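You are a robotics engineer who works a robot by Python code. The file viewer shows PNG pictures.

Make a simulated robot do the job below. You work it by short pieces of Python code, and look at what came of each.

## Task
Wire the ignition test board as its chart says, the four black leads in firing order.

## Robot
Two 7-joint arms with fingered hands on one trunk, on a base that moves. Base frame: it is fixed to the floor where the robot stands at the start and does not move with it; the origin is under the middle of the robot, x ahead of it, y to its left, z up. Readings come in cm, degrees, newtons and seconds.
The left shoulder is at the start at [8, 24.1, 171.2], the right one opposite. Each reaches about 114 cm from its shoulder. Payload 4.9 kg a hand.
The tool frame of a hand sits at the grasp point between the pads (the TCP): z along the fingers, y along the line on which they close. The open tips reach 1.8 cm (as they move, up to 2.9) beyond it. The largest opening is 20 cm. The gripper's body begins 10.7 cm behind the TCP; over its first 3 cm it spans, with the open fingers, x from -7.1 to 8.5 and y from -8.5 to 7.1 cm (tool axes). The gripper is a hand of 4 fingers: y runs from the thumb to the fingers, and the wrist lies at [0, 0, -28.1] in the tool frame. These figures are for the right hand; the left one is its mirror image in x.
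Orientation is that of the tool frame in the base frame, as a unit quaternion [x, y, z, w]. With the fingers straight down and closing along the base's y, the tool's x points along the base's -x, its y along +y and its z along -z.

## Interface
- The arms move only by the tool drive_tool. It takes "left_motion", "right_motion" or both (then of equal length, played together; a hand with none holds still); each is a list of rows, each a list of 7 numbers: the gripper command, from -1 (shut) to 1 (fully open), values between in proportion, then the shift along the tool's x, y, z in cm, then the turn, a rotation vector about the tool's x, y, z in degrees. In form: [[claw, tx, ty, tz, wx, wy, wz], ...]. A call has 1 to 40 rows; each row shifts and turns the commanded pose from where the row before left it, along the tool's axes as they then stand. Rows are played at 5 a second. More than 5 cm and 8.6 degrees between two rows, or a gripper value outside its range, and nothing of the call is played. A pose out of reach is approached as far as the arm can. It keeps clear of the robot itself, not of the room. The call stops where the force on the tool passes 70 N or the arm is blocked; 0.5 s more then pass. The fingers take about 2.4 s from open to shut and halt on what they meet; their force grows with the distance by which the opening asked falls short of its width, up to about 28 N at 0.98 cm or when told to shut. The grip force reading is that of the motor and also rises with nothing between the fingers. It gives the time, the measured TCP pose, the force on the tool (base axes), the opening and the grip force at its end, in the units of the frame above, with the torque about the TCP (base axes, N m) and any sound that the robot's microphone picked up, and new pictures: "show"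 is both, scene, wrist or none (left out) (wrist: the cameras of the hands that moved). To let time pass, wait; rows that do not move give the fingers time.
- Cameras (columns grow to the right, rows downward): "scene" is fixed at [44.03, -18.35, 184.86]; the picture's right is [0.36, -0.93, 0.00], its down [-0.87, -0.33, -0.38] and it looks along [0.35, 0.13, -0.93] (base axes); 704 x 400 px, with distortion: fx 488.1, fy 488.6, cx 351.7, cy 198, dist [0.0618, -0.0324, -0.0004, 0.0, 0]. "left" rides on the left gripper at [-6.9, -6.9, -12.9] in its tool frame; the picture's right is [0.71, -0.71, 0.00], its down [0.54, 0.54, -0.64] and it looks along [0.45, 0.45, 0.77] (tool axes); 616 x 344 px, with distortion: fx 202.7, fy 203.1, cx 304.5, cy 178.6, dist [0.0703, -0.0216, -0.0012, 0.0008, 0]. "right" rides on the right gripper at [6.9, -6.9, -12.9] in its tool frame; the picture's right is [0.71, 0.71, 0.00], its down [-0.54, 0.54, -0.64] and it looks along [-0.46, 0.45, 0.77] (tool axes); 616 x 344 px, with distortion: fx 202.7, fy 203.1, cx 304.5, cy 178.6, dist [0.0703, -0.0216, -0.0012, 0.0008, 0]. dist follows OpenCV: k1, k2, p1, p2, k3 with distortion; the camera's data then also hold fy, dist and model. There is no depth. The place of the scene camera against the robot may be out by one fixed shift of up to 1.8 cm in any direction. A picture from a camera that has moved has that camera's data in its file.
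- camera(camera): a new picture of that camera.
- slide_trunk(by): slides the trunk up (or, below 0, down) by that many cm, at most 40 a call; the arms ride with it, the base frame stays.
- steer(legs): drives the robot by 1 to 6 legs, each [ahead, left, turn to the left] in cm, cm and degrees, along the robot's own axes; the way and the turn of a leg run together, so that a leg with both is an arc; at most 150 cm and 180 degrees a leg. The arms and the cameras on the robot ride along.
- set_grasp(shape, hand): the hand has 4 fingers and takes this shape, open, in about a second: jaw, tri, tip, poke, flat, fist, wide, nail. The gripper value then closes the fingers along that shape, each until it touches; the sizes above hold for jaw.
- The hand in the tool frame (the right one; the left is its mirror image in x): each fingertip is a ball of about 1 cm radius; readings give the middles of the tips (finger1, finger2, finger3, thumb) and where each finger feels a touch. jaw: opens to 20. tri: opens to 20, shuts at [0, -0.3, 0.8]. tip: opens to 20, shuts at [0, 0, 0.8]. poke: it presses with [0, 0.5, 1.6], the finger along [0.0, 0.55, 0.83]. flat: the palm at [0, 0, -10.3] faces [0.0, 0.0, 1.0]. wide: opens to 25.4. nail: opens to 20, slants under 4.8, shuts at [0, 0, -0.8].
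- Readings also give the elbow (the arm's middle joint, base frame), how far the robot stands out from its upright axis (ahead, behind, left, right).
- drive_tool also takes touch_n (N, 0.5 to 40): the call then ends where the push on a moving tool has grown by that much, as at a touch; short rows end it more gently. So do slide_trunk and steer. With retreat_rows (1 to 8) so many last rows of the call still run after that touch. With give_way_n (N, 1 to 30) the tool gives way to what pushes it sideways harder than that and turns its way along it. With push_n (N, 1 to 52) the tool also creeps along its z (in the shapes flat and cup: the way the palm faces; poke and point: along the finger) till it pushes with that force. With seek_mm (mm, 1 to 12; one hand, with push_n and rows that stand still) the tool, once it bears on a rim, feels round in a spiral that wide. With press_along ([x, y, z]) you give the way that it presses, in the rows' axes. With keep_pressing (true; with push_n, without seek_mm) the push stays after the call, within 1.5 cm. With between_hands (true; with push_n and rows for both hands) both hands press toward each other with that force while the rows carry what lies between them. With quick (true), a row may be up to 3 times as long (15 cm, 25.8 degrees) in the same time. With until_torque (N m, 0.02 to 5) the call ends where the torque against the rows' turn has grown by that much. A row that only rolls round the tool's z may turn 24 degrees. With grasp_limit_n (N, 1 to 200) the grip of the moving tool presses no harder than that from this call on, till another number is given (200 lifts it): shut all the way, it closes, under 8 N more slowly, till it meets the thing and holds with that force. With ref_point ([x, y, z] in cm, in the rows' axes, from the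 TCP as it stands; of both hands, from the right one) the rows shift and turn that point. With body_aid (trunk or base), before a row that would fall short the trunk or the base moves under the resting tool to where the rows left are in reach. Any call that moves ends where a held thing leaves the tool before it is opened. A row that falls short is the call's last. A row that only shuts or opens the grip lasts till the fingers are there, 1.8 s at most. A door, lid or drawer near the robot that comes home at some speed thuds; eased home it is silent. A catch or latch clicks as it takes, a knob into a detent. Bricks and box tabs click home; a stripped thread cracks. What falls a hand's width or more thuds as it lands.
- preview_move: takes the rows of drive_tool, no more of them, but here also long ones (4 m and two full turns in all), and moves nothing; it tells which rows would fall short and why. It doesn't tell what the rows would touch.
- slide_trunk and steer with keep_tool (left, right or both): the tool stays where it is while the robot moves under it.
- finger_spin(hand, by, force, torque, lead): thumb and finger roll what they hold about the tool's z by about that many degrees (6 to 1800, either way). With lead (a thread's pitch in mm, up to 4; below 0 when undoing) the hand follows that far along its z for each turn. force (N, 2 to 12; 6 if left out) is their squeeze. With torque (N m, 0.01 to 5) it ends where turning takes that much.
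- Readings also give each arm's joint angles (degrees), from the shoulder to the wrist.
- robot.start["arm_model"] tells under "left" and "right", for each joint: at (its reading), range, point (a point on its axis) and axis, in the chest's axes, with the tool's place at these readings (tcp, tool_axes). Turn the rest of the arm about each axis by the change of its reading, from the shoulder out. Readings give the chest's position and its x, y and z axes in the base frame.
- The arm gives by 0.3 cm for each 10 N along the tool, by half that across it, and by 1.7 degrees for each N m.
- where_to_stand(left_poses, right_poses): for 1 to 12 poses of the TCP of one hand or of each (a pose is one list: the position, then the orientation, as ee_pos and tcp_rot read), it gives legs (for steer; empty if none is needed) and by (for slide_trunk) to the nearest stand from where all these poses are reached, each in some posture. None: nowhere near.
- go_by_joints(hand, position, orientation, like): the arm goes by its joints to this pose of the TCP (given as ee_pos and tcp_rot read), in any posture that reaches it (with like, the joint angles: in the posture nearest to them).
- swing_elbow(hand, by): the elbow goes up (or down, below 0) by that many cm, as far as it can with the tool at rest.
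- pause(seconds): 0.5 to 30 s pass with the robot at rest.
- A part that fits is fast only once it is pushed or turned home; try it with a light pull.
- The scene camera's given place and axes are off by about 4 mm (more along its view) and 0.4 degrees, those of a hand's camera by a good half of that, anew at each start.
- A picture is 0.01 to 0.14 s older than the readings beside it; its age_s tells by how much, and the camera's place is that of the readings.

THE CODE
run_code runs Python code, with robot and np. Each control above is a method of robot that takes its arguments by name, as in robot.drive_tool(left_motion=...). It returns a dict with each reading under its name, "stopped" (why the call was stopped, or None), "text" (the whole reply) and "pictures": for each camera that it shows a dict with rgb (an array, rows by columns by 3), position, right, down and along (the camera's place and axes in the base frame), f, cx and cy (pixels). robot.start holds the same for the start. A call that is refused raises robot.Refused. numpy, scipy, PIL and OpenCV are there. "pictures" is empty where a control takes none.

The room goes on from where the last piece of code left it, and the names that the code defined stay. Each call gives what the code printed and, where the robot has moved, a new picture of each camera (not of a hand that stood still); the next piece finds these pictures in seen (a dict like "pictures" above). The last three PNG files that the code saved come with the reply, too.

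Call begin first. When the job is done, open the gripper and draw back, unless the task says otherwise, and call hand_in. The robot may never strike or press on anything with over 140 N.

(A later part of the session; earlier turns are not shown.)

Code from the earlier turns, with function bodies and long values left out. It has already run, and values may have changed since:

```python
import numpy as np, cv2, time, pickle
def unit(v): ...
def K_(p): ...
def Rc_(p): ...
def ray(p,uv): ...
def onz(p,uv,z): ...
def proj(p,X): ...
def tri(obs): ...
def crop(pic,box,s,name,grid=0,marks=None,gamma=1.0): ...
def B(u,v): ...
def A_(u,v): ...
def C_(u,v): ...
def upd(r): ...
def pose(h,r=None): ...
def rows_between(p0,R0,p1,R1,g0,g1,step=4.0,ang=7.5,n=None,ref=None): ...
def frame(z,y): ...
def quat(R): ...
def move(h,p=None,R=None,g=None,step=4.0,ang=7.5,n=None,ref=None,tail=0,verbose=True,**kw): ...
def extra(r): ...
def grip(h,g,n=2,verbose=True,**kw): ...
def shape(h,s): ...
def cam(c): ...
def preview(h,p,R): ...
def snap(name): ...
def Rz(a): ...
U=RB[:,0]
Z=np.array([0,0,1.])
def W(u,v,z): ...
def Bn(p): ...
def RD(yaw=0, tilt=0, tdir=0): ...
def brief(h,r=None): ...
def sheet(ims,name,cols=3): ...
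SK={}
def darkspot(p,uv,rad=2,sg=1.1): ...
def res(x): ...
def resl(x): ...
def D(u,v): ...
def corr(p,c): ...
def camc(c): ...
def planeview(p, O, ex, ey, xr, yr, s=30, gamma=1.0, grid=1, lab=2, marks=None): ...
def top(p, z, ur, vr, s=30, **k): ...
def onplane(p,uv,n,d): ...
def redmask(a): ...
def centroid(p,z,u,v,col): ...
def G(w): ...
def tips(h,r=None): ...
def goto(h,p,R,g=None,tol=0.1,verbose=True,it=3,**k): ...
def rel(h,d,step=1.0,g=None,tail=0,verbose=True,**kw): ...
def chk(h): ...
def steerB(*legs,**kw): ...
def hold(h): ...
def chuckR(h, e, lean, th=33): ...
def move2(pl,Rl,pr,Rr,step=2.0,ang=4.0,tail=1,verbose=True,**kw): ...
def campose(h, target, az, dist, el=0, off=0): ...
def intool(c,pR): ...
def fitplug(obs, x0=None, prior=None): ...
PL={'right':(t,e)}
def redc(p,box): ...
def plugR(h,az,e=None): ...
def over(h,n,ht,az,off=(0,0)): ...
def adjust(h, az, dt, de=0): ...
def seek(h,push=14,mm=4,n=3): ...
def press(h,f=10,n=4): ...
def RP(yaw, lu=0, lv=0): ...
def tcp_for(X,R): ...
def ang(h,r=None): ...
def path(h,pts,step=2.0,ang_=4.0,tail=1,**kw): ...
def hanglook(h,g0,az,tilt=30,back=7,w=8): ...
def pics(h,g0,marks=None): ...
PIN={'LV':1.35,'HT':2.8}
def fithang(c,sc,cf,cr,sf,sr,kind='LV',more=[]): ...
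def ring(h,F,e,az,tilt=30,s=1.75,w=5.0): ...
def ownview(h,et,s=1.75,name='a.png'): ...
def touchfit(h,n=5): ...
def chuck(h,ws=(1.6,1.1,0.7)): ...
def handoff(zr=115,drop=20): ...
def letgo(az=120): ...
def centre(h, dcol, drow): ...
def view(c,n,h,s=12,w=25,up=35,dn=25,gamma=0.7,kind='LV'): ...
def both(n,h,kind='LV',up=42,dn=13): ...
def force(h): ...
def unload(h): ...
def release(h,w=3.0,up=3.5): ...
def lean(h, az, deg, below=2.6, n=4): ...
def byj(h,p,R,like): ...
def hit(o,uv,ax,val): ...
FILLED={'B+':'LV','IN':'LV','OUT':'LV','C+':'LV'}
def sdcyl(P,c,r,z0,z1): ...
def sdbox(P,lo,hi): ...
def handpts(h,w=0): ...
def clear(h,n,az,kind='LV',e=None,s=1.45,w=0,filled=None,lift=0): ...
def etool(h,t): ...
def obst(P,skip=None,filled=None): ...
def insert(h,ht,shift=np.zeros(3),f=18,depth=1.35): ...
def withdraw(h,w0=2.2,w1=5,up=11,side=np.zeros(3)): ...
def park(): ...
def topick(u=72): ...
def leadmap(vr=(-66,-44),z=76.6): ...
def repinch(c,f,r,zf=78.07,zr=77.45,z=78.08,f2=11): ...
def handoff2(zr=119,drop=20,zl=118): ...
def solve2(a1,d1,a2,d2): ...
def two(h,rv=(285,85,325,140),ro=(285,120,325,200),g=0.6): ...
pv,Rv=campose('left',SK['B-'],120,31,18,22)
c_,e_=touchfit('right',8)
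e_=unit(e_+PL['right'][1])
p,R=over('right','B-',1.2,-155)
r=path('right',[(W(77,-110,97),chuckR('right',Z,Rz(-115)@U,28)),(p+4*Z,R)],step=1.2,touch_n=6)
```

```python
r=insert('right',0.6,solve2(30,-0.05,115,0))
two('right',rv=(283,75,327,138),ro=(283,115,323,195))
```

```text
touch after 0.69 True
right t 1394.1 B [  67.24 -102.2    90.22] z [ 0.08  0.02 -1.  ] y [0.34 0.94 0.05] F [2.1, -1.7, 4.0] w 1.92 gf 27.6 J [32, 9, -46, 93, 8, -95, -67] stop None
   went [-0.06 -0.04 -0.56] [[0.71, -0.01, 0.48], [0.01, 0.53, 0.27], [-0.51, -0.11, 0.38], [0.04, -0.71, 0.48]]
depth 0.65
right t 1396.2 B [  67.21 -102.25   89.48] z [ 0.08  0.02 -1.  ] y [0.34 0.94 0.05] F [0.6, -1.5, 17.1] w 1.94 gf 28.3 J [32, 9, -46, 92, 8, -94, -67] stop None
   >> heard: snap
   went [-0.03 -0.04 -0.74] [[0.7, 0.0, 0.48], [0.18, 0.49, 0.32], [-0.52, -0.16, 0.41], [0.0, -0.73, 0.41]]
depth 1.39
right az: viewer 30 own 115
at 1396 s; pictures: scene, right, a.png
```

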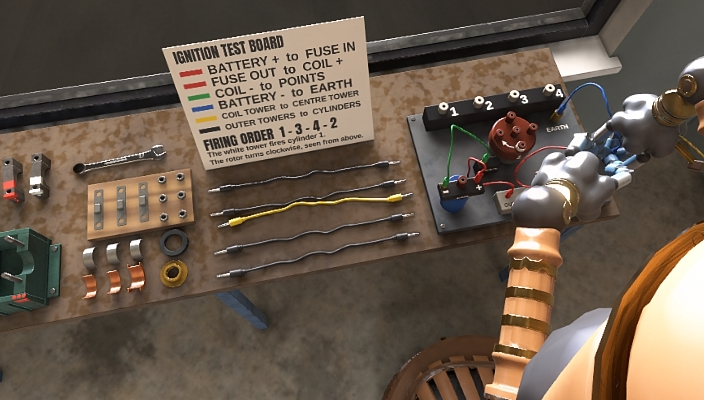

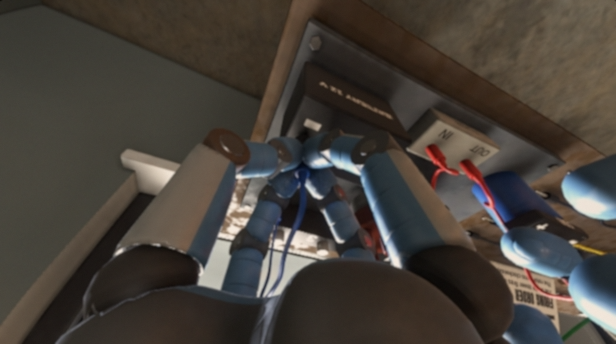

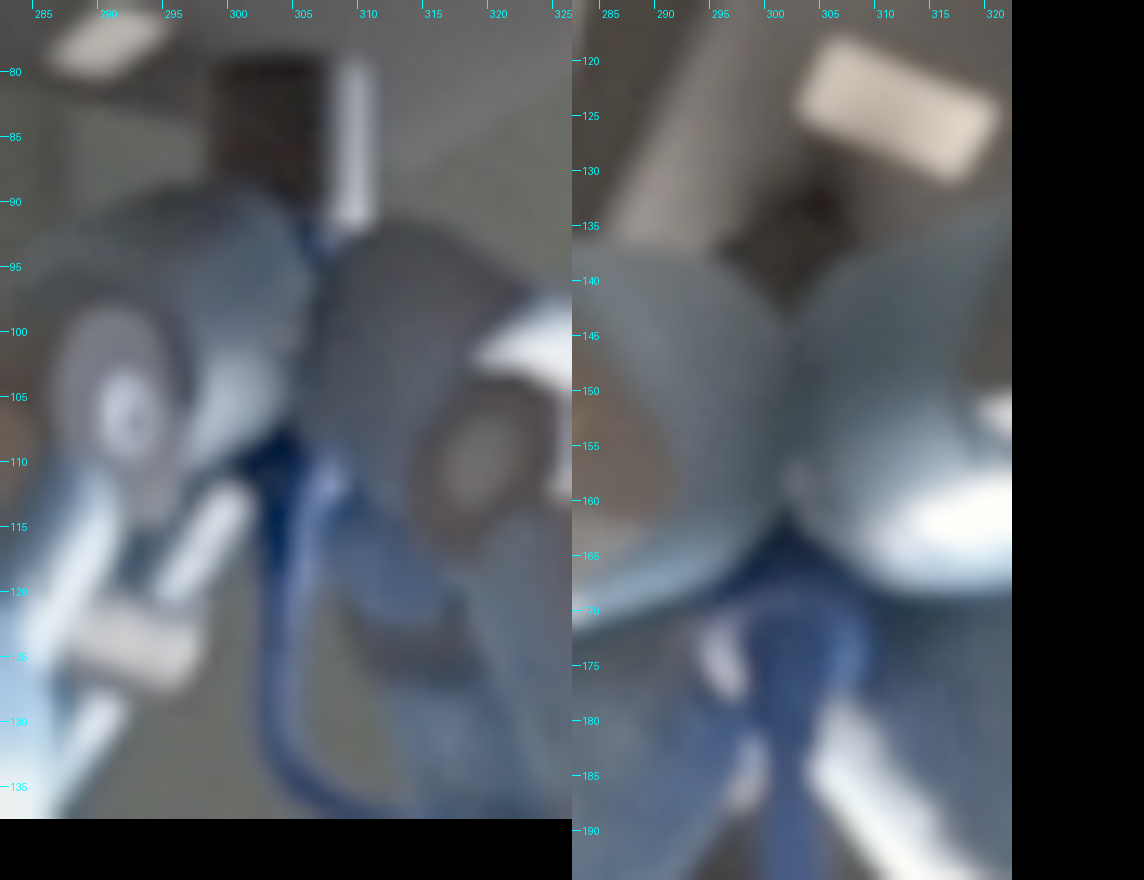

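```python
FILLED['B-']='LV'
unload('right')
r=rel('left',W(-3,5,9),1.5,verbose=False)
r=withdraw('right',up=12,side=W(-1.5,-0.5,0));assert not r['stopped']
r=move('left',W(64,-62,110),RP(-200,-15,20),step=3,verbose=False)
park()
topick(72);c=leadmap()
sc=camc('scene');crop(sc,(400,70,650,250),6,'b.png')
```

```text
force [ 3.4 -2.7 -0.6]
force [ 3.1 -2.5  0.3]
right t 1413.4 B [  65.76 -102.56  104.09] z [ 0.08  0.02 -1.  ] y [0.34 0.94 0.05] F [-0.2, 0.6, -0.3] w 5.01 gf 0.0 J [30, 13, -43, 110, 11, -114, -64] stop None
right t 1419.2 B [ 61.93 -91.97 112.12] z [ 0.16  0.47 -0.86] y [-0.46  0.81  0.36] F [-0.6, -0.4, -1.3] w 5.01 gf 0.0 J [54, 11, -64, 122, 42, -110, -95] stop None
left t 1431.2 B [ 69.85 -44.98  98.94] z [ 0.   -0.04 -1.  ] y [ 1. -0.  0.] F [0.4, -0.5, 0.3] w 1.58 gf 0.2 J [-84, -15, 95, 111, 19, -111, 8] stop None
at 1431 s; pictures: scene, right, left, a.png, b.png
```

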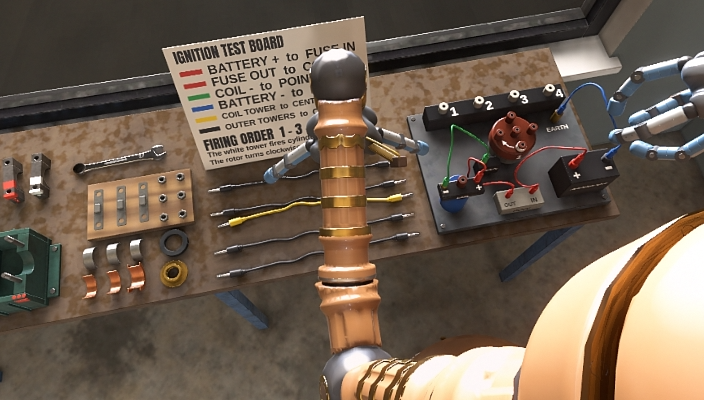

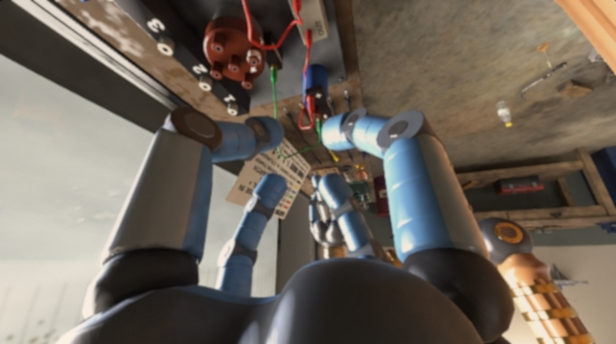

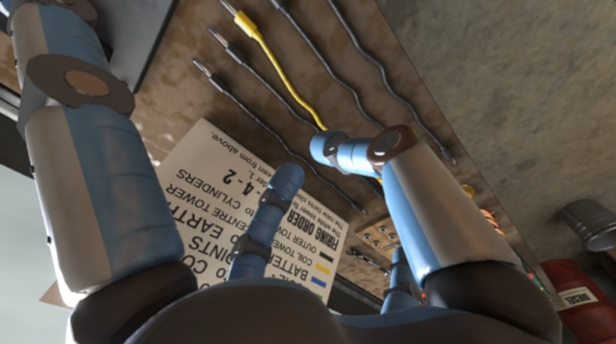

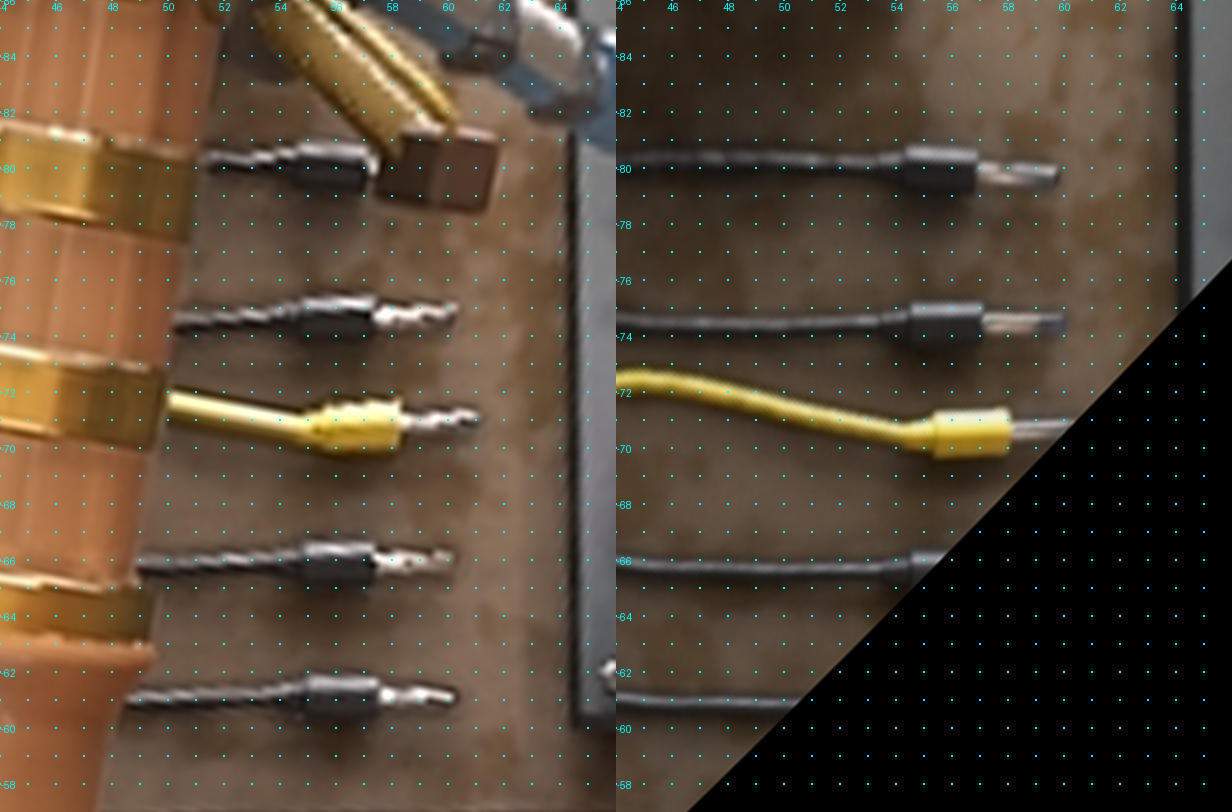

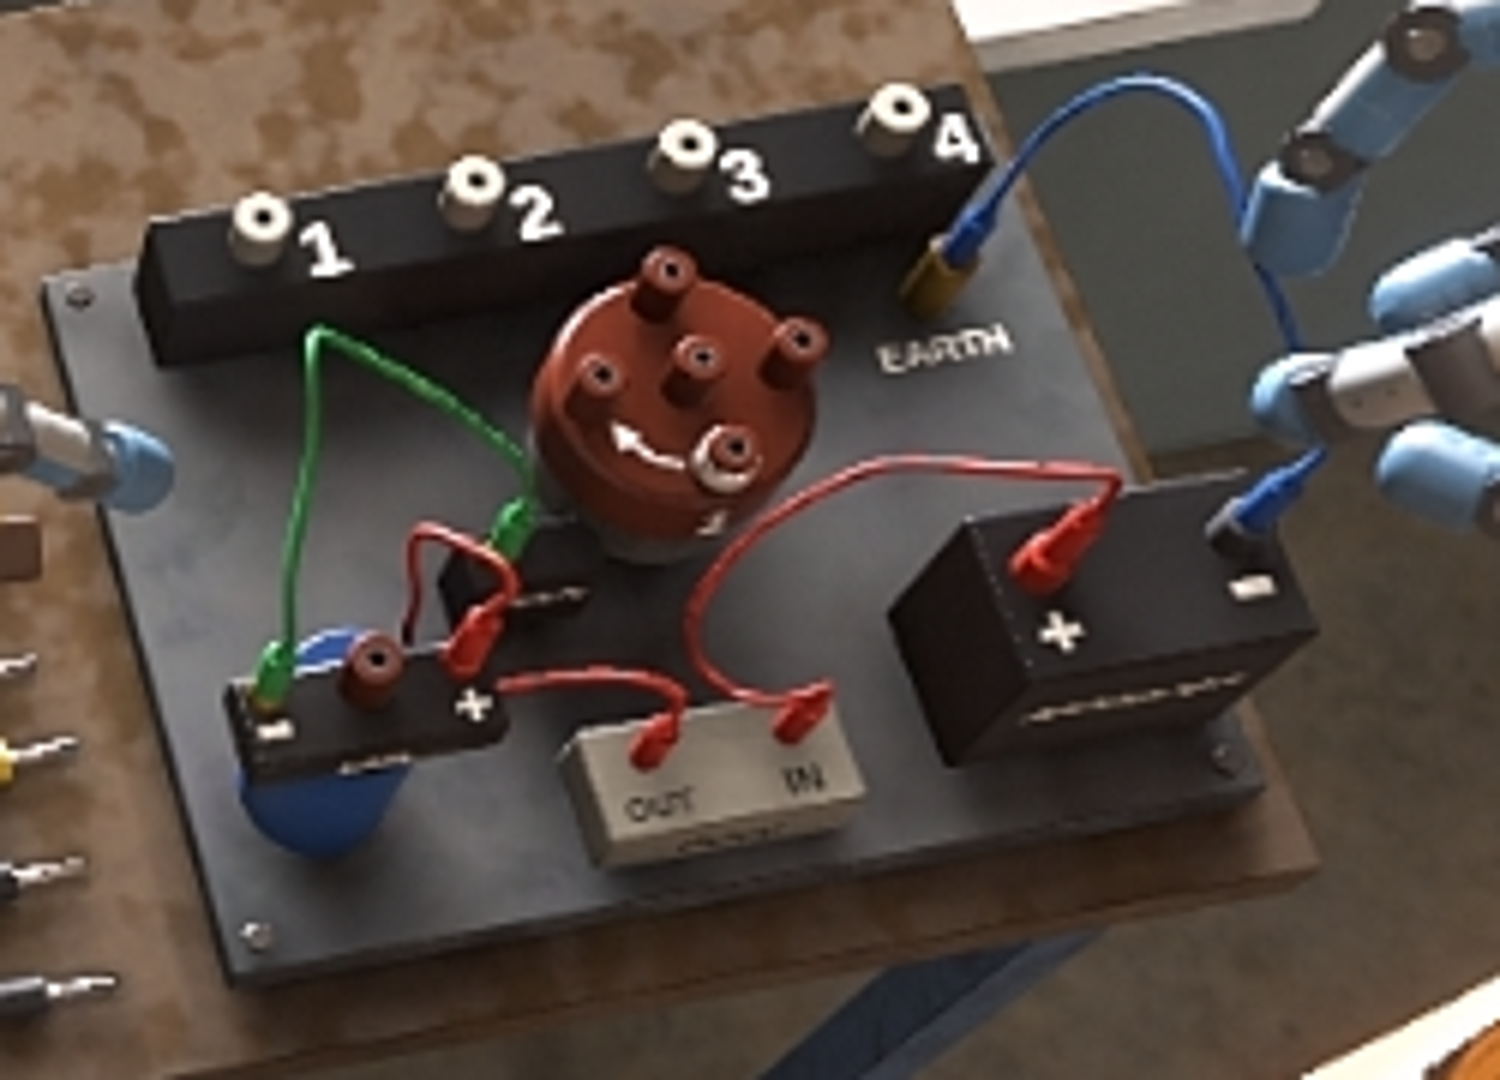

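```python
r=move('left',W(70,-26,97),RP(-90,0,-3),step=2.5,tail=1)
sc=camc('scene');c=camc('left')
a=top(c,76.7,(57,86),(-28,2),s=28)
move('left',W(66,-46,104),RP(-90,0,2),step=3,tail=1,verbose=False)
sc=camc('scene');sheet([top(sc,76.7,(57,86),(-28,2),s=28),a],'a.png',2)
```

```text
left t 1433.5 B [ 70.15 -25.94  97.09] z [-0.    0.05 -1.  ] y [ 1.  0. -0.] F [0.7, 0.3, -0.3] w 1.61 gf 0.0 J [-79, -26, 100, 100, 23, -104, -3] stop None
at 1436 s; pictures: scene, left, a.png
```

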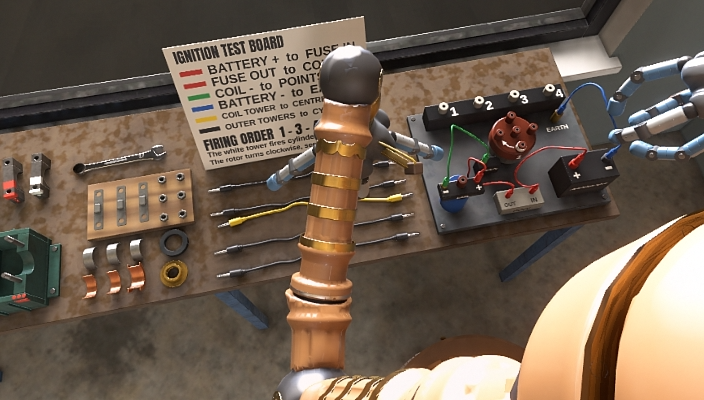

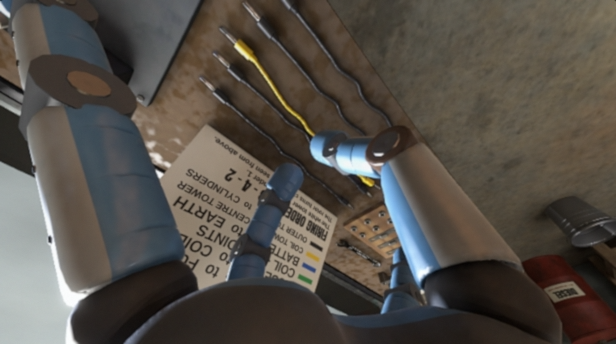

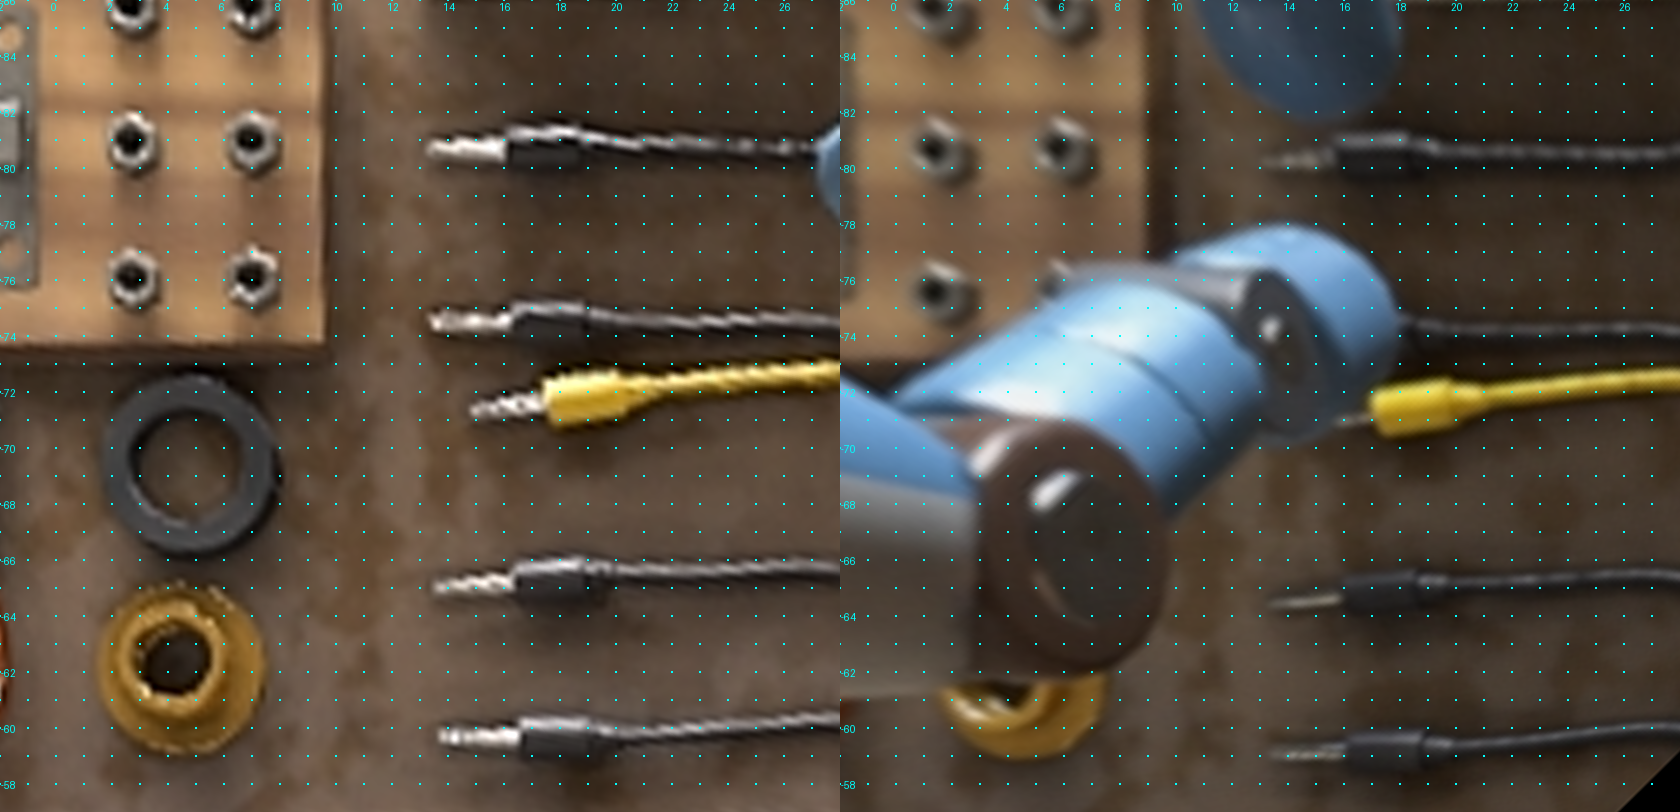

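```python
R=RP(-90,0,-3)
grip('left',G(1.3),verbose=False)
r=path('left',[(tcp_for(W(71,-22,92),R),R),(tcp_for(W(71.65,-19.9,82),R),R)],step=2.5)
goto('left',tcp_for(W(71.7,-19.9,79.0),R),R,step=1,it=2)
r=rel('left',-1.8*Z,0.15,touch_n=2.0);extra(r)
r=rel('left',W(-1.9,0,0.05),0.3,tail=2,touch_n=4);extra(r)
grip('left',G(2.4),verbose=False)
r=rel('left',W(0,0,4),1,tail=2,verbose=False)
c=camc('left');top(c,76.78,(62,78),(-27,-11),s=50).save('a.png')
```

```text
left t 1441.2 B [ 71.54 -20.12  82.72] z [-0.    0.05 -1.  ] y [ 1.  0. -0.] F [0.1, 1.0, -1.1] w 1.43 gf 0.1 J [-84, -39, 86, 75, 38, -76, 1] stop None
left t 1443.6 B [ 71.79 -20.03  79.83] z [ 0.    0.05 -1.  ] y [ 1. -0.  0.] F [0.2, -0.4, 0.2] w 1.43 gf 0.0 J [-87, -39, 86, 70, 37, -72, 0] stop None
left t 1446.2 B [ 71.76 -19.98  78.57] z [ 0.    0.05 -1.  ] y [ 1. -0.  0.] F [-0.3, -1.2, 1.5] w 1.32 gf 0.1 J [-88, -38, 86, 67, 37, -70, 0] stop stopped in row 11 (left hand): the force on the tool changed by as much as was asked; the commanded pose now lies on the row's line, as far along as the tool got
    [[-14.67, 0.01, -1.24], [-0.01, 1.58, 0.79], [14.63, 0.0, -1.33], [0.04, -1.62, 0.86]] [None, [0.48, 2.07, 1.5], None, None]
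   >> stopped in row 11 (left hand): the force on the tool changed by as much as was asked; the commanded pose now lies on the row's line, as far along as the tool got
left t 1448.3 B [ 70.27 -19.91  78.68] z [ 0.    0.05 -1.  ] y [ 1.   -0.01  0.  ] F [1.9, -0.4, 2.3] w 1.43 gf 0.1 J [-84, -38, 84, 70, 37, -71, 0] stop stopped in row 8 (left hand): the force on the tool changed by as much as was asked; the commanded pose now lies on the row's line, as far along as the tool got
    [[-14.67, 0.01, -1.24], [-0.05, 1.66, 0.82], [14.63, 0.0, -1.33], [0.04, -1.62, 0.86]] [None, [-0.06, 1.12, 1.54], None, None]
   >> stopped in row 8 (left hand): the force on the tool changed by as much as was asked; the commanded pose now lies on the row's line, as far along as the tool got
at 1451 s; pictures: scene, left, a.png
```

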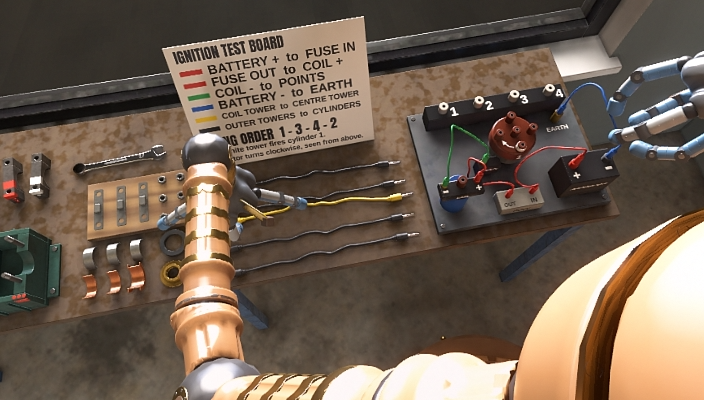

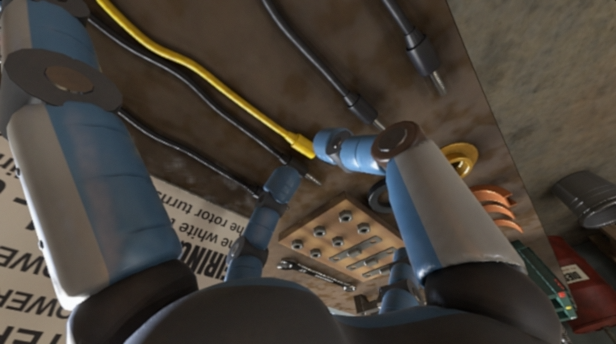

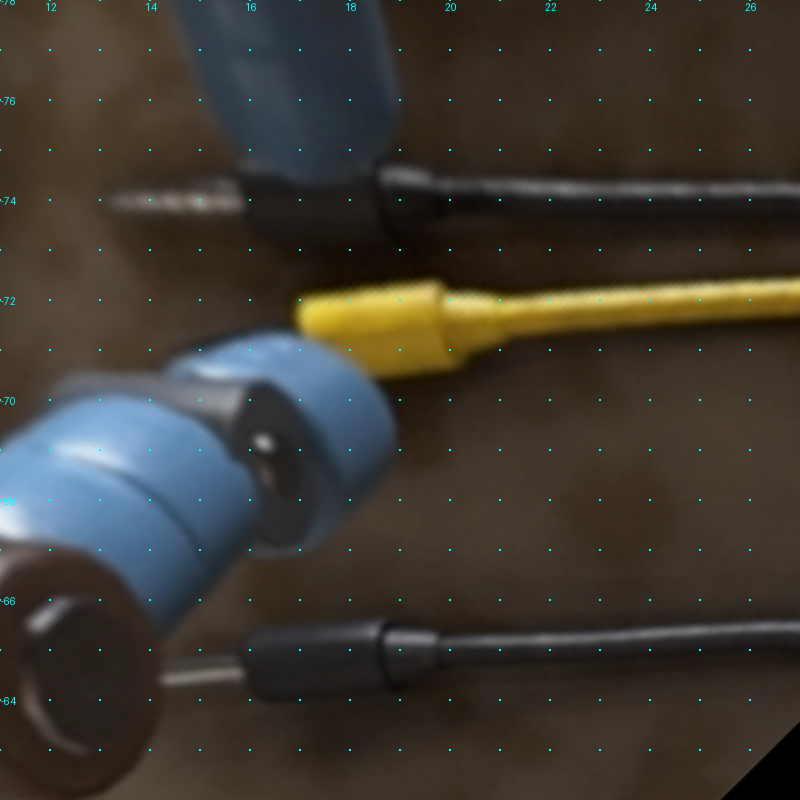

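```python
r=rel('left',W(0,-3,12),2,verbose=False)
r=move('left',W(68,-38,100),RP(-175,0,0),step=2.5,verbose=False);extra(r)
R=RP(-260,0.5,3)
r=move('left',W(69.5,-44,97),R,g=G(1.9),step=2.5,tail=1);extra(r)
r=path('left',[(tcp_for(W(69,-46,82),R),R),(tcp_for(W(70.55,-56.7,80.5),R),R)],step=1.2,touch_n=6)
goto('left',tcp_for(W(70.55,-56.7,79.6),R),R,step=1,it=2,touch_n=3)
c=camc('left');print([Bn(t) for t in tips('left')]);top(c,76.78,(62,78),(-65,-49),s=50).save('a.png')
```

```text
left t 1458.7 B [ 69.65 -44.07  96.98] z [-0.01 -0.05 -1.  ] y [-0.98 -0.17  0.02] F [0.8, -0.4, 0.4] w 1.89 gf 0.1 J [-89, -51, 71, 108, 50, -86, -131] stop None
left t 1469.3 B [ 70.61 -56.67  81.26] z [-0.   -0.06 -1.  ] y [-0.98 -0.18  0.01] F [-0.4, 0.5, -0.3] w 1.89 gf 0.1 J [-101, -31, 73, 88, 33, -78, -133] stop None
left t 1471.6 B [ 70.65 -56.63  80.47] z [-0.01 -0.05 -1.  ] y [-0.99 -0.17  0.01] F [-0.2, 0.3, -0.5] w 1.89 gf 0.0 J [-102, -31, 74, 87, 33, -78, -133] stop None
[array([ 68.17, -42.13,  81.01]), array([ 68.7 , -56.92,  79.64]), array([ 73.14, -70.96,  82.5 ]), array([ 72.62, -56.4 ,  79.55])]
at 1472 s; pictures: scene, left, a.png
```

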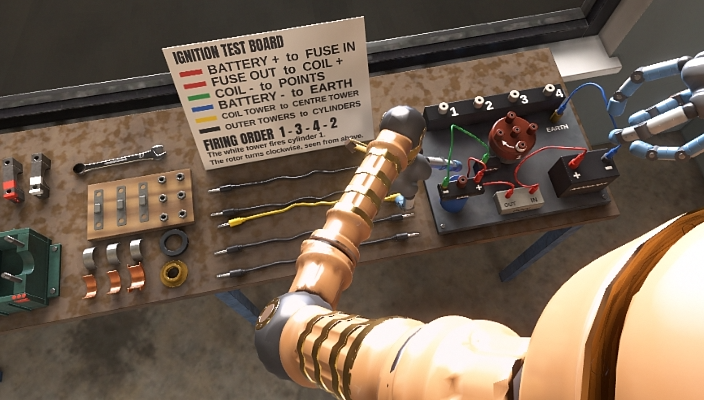

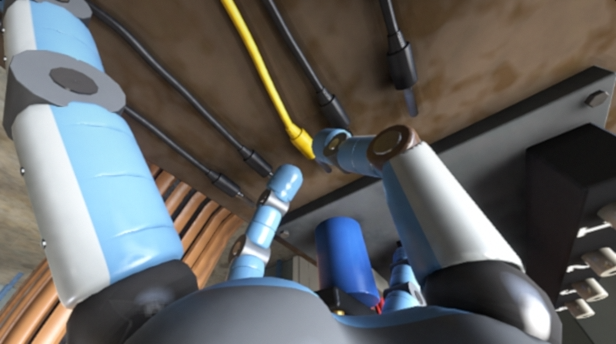

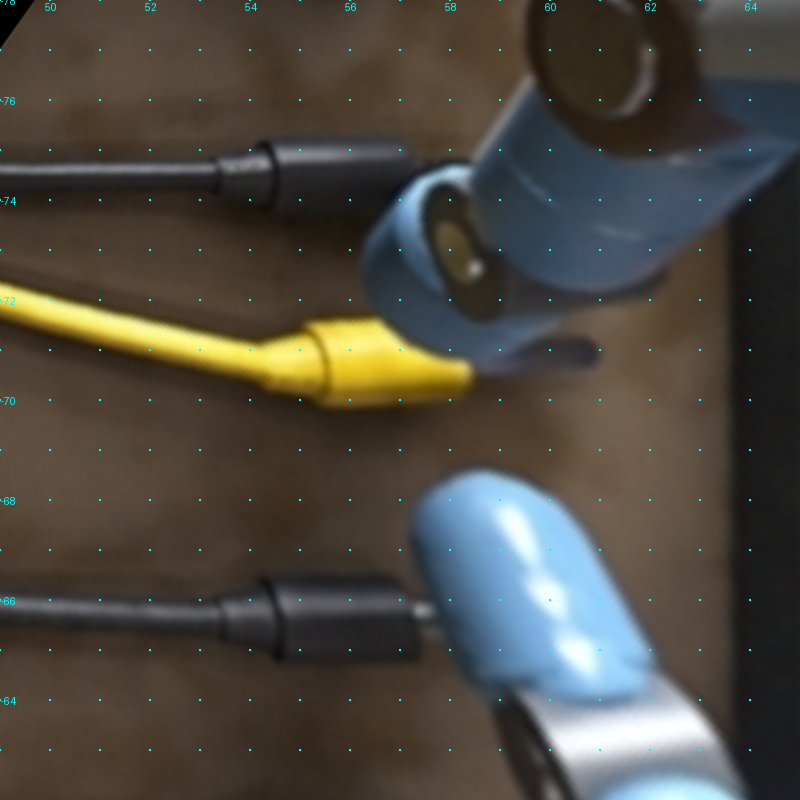

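```python
rel('left',W(0.06,0,0),1,tail=2,verbose=False)
r=rel('left',-2.9*Z,0.15,touch_n=3);extra(r)
r=grip('left',-1,n=4,grasp_limit_n=6);ang('left')
r=grip('left',-1,n=3,grasp_limit_n=10);ang('left')
c=camc('left');crop(c,(230,90,380,210),7,'a.png',gamma=0.7)
```

```text
left t 1476.7 B [ 70.44 -56.47  77.97] z [-0.01 -0.05 -1.  ] y [-0.99 -0.17  0.02] F [-0.2, -1.0, 0.0] w 1.89 gf 0.1 J [-103, -30, 74, 83, 32, -75, -135] stop stopped in row 19 (left hand): the force on the tool changed by as much as was asked; the commanded pose now lies on the row's line, as far along as the tool got
    [[-14.67, 0.01, -1.24], [-0.08, 1.96, 0.85], [14.63, 0.0, -1.33], [-0.07, -1.98, 0.73]] [None, None, None, [-0.6, -2.03, 2.01]]
   >> stopped in row 19 (left hand): the force on the tool changed by as much as was asked; the commanded pose now lies on the row's line, as far along as the tool got
left w 0.96 gf 5.5 [[-12.18, -0.05, 0.38], [0.0, 1.5, 0.82], [12.47, -0.05, 0.19], [-0.06, -1.25, 0.78]] [('left_touch', [None, [0.16, 0.86, 0.92], [12.52, 0.06, 0.95], [-0.13, -0.64, 1.11]])] [0.0, -1.0, 1.6] None
   t 1478.4 w 0.96 gf 5.5 tips [ 0.    1.5   0.82 -0.06 -1.25  0.78] contact [ 0.16  0.86  0.92 -0.13 -0.64  1.11] angle 19.0 None
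left w 0.91 gf 9.9 [[-11.59, -0.04, 0.58], [0.0, 1.5, 0.82], [12.23, -0.06, 0.36], [-0.06, -1.25, 0.78]] [('left_touch', [[-11.7, -0.03, 1.51], [0.0, 0.73, 1.0], [12.09, 0.08, 1.1], [-0.08, -0.66, 1.03]])] [-0.5, -0.6, 2.4] None
   t 1479.2 w 0.91 gf 9.9 tips [ 0.    1.5   0.82 -0.06 -1.25  0.78] contact [ 0.    0.73  1.   -0.08 -0.66  1.03] angle 17.5 None
at 1479 s; pictures: scene, left, a.png
```

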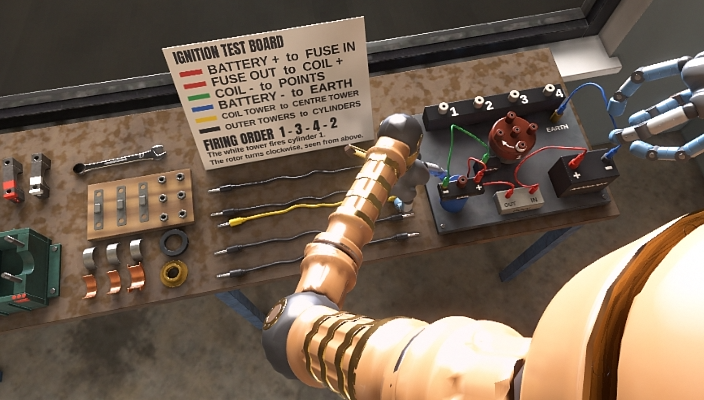

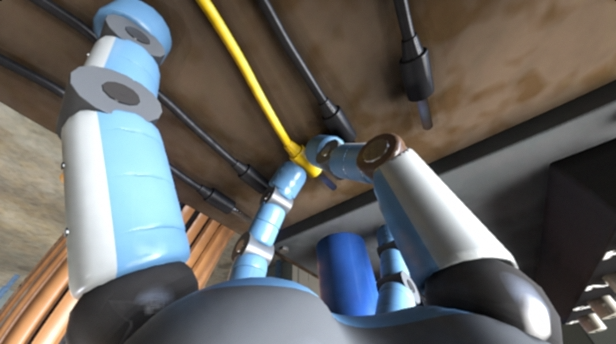

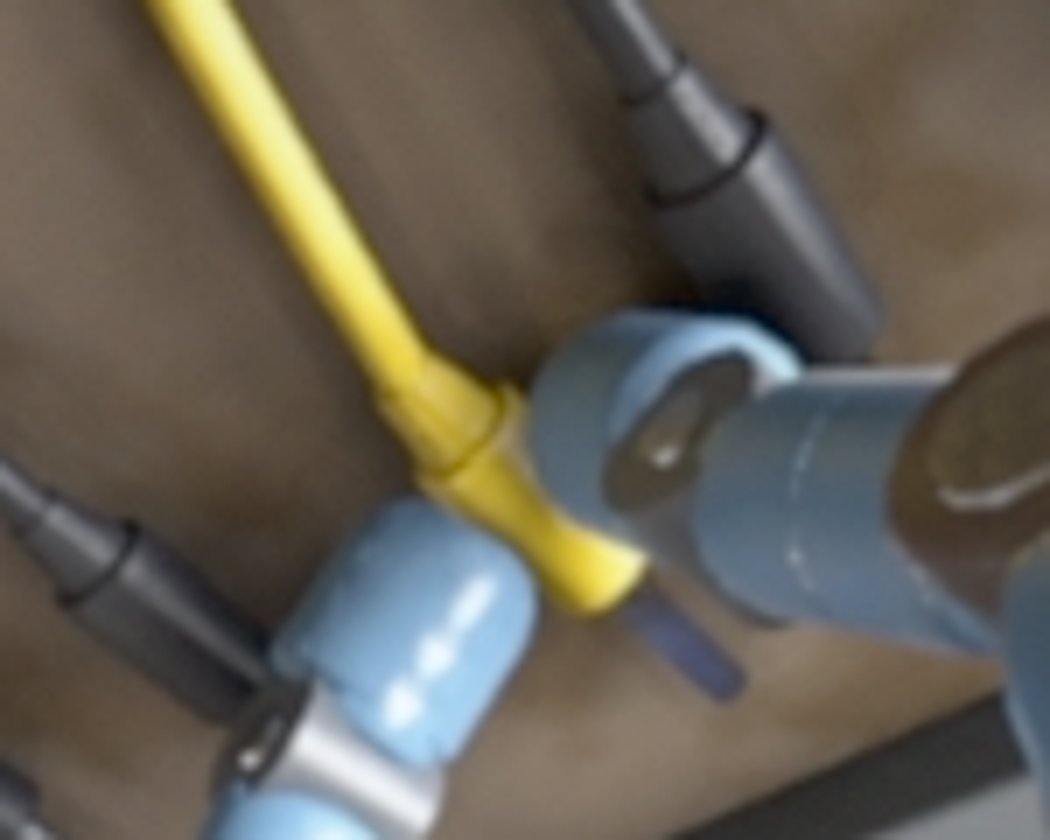

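```python
r=grip('left',-1,n=1,grasp_limit_n=7,verbose=False)
r=rel('left',2.9*Z,0.6,tail=0,verbose=False);ang('left')
R=RP(-262,0,3)
r=path('left',[(tcp_for(W(77,-57.5,80.1),R),R),(tcp_for(W(77.4,-62.9,80.1),R),R)],step=1.0,touch_n=5)
ang('left');assert not r['stopped']
r=rel('left',W(0,0,-1.25),0.35,tail=2,verbose=False);ang('left')
c0=camc('left')
grip('left',G(2.6),n=3)
c=camc('left');sheet([crop(c0,(270,120,360,200),9,None,gamma=0.7,grid=10),crop(c,(270,120,360,200),9,None,gamma=0.7,grid=10)],'a.png',2)
```

```text
t 1481.2 w 0.85 gf 7.3 tips [ 0.    1.5   0.82 -0.06 -1.25  0.78] contact [ 0.09  0.84  1.04 -0.12 -0.63  1.12] angle 23.6 None
left t 1482.8 B [ 73.17 -56.89  80.93] z [-0.01 -0.05 -1.  ] y [-0.99 -0.16  0.01] F [0.5, -0.2, 0.0] w 0.85 gf 6.8 J [-105, -23, 87, 83, 26, -82, -143] stop None
   >> left hand out of reach, approached as far as the arm can: row 4 (row 4: joint 1 at its end (1 is at the shoulder); short by 1.1 cm and 0.0 degrees)
   t 1482.8 w 0.85 gf 6.8 tips [ 0.    1.5   0.82 -0.06 -1.25  0.78] contact [ 0.15  0.76  0.96 -0.05 -0.55  1.04] angle 15.5 None
   t 1483.4 w 0.85 gf 7.4 tips [ 0.    1.5   0.82 -0.06 -1.25  0.78] contact [ 0.03  0.78  0.97 -0.05 -0.59  1.11] angle 19.2 None
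left w 2.58 gf 0.0 [[-14.5, 0.01, -1.31], [0.03, 2.35, 0.8], [14.49, 0.01, -1.35], [0.07, -2.18, 0.86]] [] [-0.2, 1.2, 0.3] None
at 1485 s; pictures: scene, left, a.png
```

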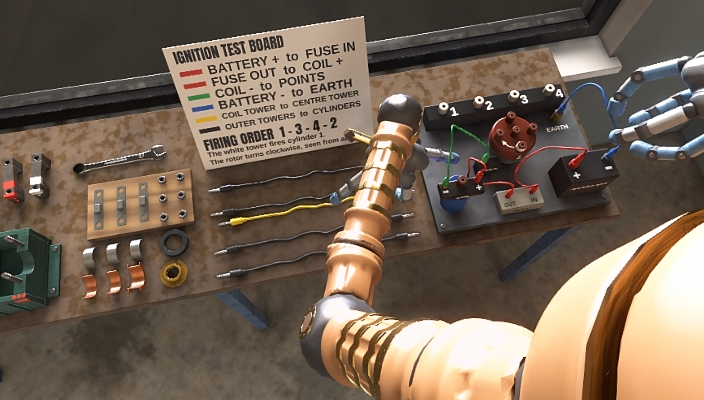

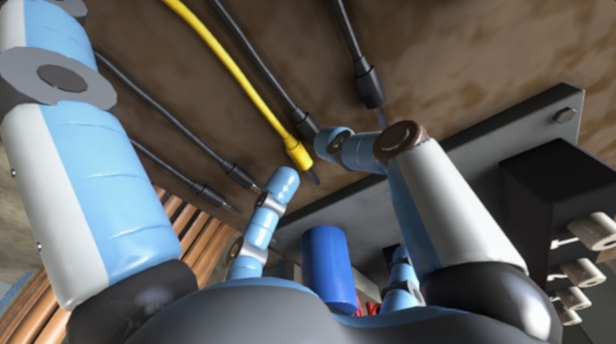

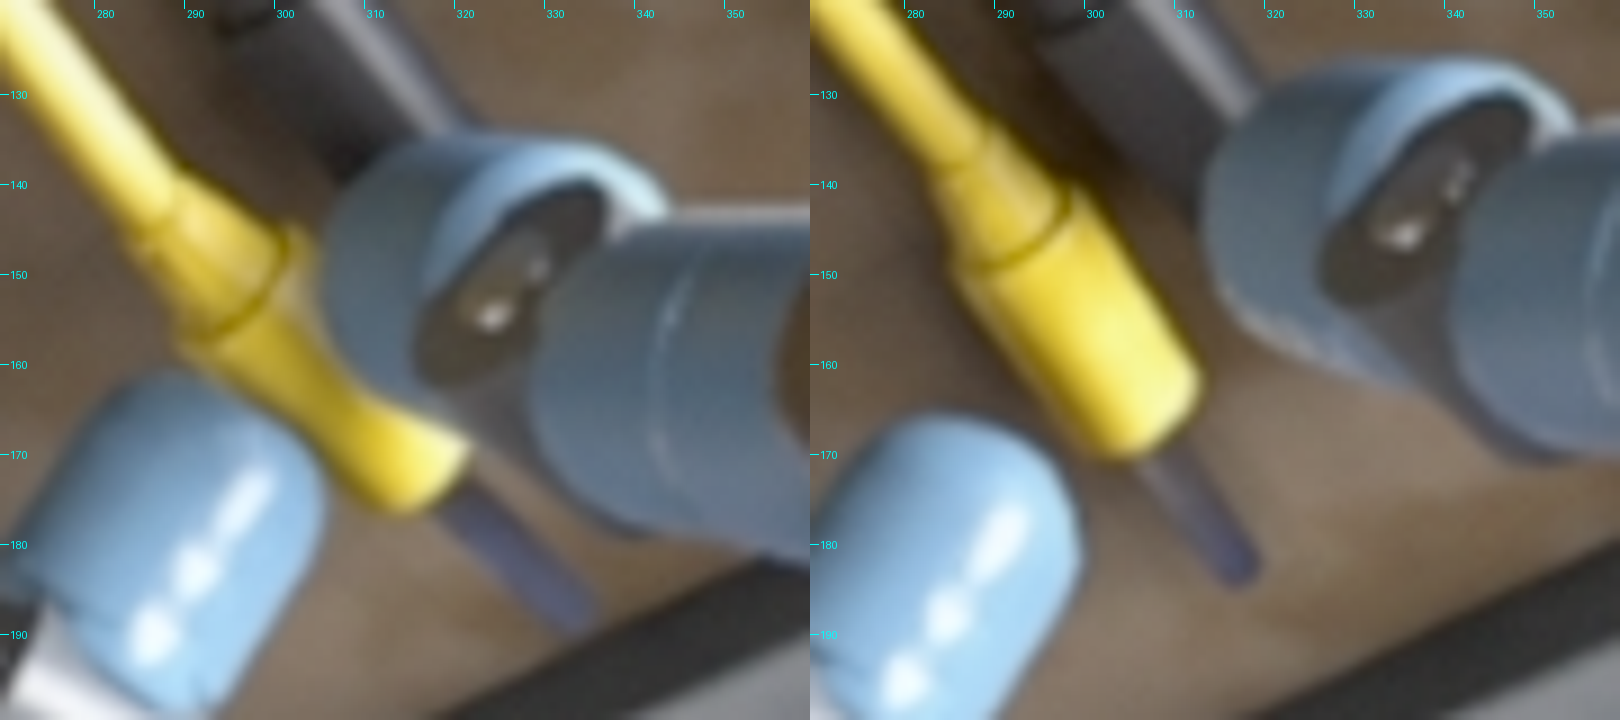

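```python
def arrived(h,p,tol=0.7):
    d=np.linalg.norm(pose(h)[0]-np.array(p));assert d<tol,('not arrived',h,round(d,2),Bn(pose(h)[0]))
_path,_move2=path,move2
def path(h,pts,**k):
    r=_path(h,pts,**k);assert not r['stopped'],r['stopped'];arrived(h,pts[-1][0]);return r
def move2(pl,Rl,pr,Rr,**k):
    r=_move2(pl,Rl,pr,Rr,**k);assert not r['stopped'],r['stopped']
    if pl is not None:arrived('left',pl)
    if pr is not None:arrived('right',pr)
    return r
R=pose('left')[1]
path('left',[(W(71,-47,83),R),(W(69,-42,100),R)],step=2)
byj('left',W(66,-36,104),RP(-200,-12,5),[60,10,-50,105,25,-105,-100])
sc=camc('scene');top(sc,76.7,(57,86),(-66,-10),s=28).save('a.png')
```

```text
left t 1488.6 B [ 68.59 -41.94  99.89] z [-0.02 -0.05 -1.  ] y [-0.99 -0.15  0.02] F [0.7, 0.6, -0.8] w 2.58 gf 0.0 J [-83, -42, 78, 112, 44, -98, -141] stop None
left t 1499.2 B [ 66.13 -36.07 103.93] z [ 0.2  -0.09 -0.98] y [-0.34 -0.94  0.01] F [1.3, 0.2, 0.7] w 2.58 gf 0.1 J [86, -3, -45, 123, 8, -112, -134] stop None
at 1499 s; pictures: scene, left, a.png
```

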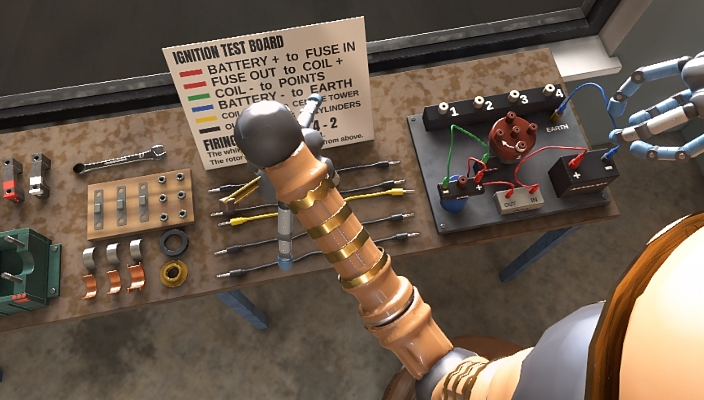

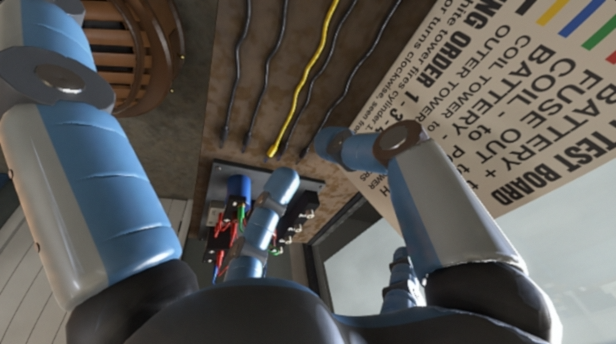

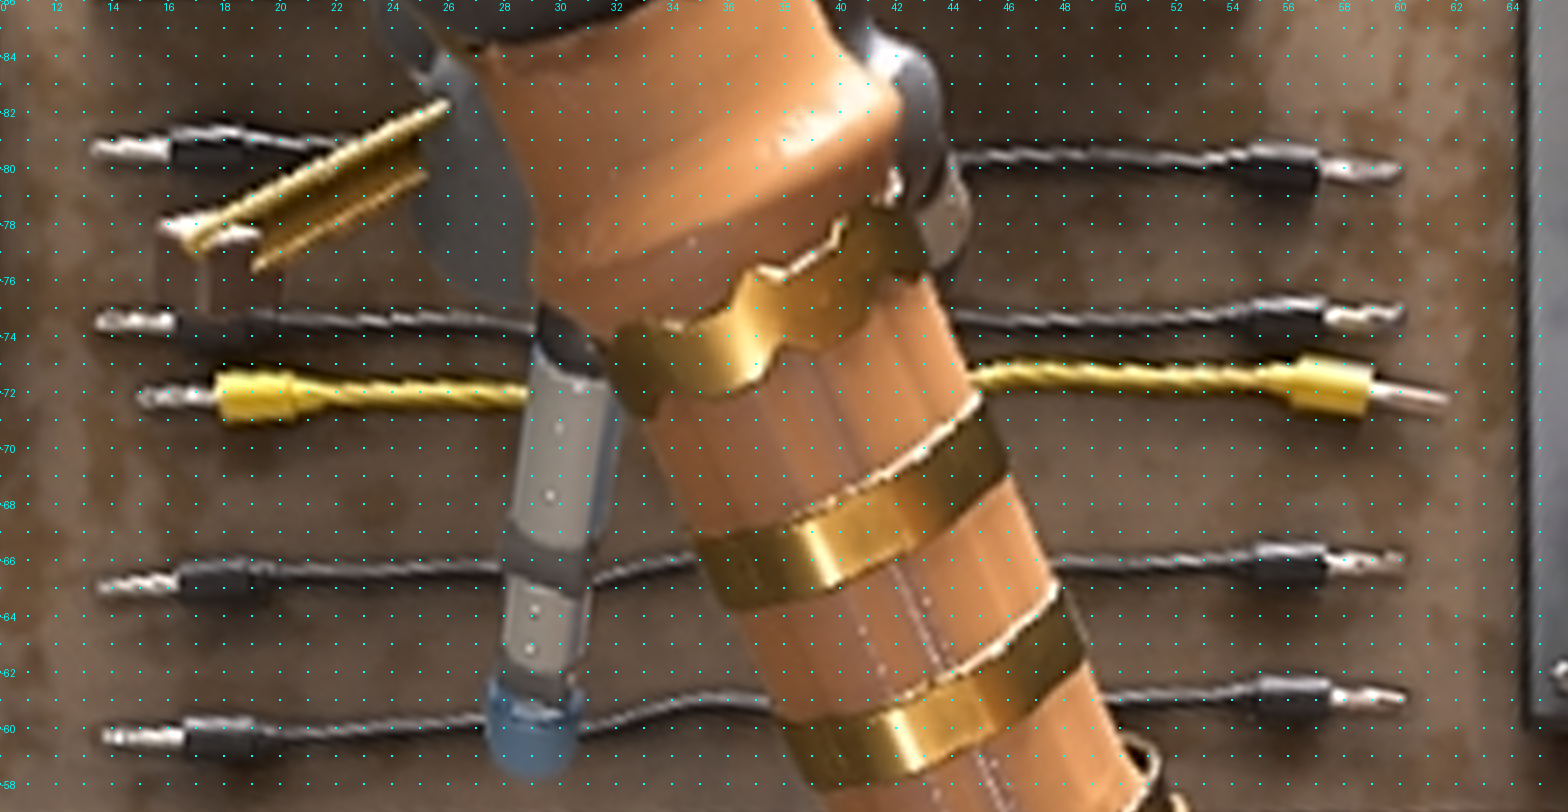

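```python
path('left',[(W(73,-45,99),RP(-200,0,2))],step=2.5)
R=RP(-265,0,3)
byj('left',W(74,-46,96),R,[67,28,-88,100,33,-98,-152])
grip('left',G(0.9),verbose=False)
preview('left',tcp_for(W(77.4,-62.9,78),R),R)
r=path('left',[(tcp_for(W(74.5,-47,82),R),R),(tcp_for(W(74.55,-59.0,80.3),R),R)],step=1.2,touch_n=6)
goto('left',tcp_for(W(74.55,-59.0,79.6),R),R,step=1,it=2,touch_n=3)
c=camc('left');print([Bn(t) for t in tips('left')]);top(c,76.72,(66,82),(-66,-50),s=50).save('a.png')
```

```text
left t 1500.9 B [ 72.9  -45.05  99.23] z [ 0.   -0.03 -1.  ] y [-0.34 -0.94  0.03] F [-0.2, -0.1, -0.3] w 2.58 gf 0.1 J [74, 12, -59, 107, 13, -112, -106] stop None
left t 1502.7 B [ 74.04 -45.99  95.97] z [-0.   -0.05 -1.  ] y [-1.   -0.09  0.01] F [-0.4, 0.9, -0.1] w 2.58 gf 0.1 J [86, 29, -88, 102, 32, -100, -153] stop None
every row is in reach
left fingertips at the last pose, as now bent (base frame): [[90.3, -1.6, 79.1], [97.7, -14.0, 78.1], [107.1, -24.2, 80.4], [100.0, -12.3, 78.1]]
left t 1515.0 B [ 74.59 -59.19  81.19] z [-0.   -0.06 -1.  ] y [-1.   -0.09  0.01] F [0.5, 0.3, 0.2] w 1.01 gf 0.0 J [68, 25, -90, 82, 28, -81, -144] stop None
left t 1517.5 B [ 74.58 -59.    80.31] z [-0.   -0.05 -1.  ] y [-1.   -0.09  0.  ] F [0.3, -0.4, 0.3] w 1.01 gf 0.1 J [67, 25, -89, 80, 28, -80, -144] stop None
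[array([ 73.33, -44.38,  81.  ]), array([ 73.21, -59.18,  79.44]), array([ 75.92, -73.44,  82.35]), array([ 76.02, -58.96,  79.48])]
at 1518 s; pictures: scene, left, a.png
```

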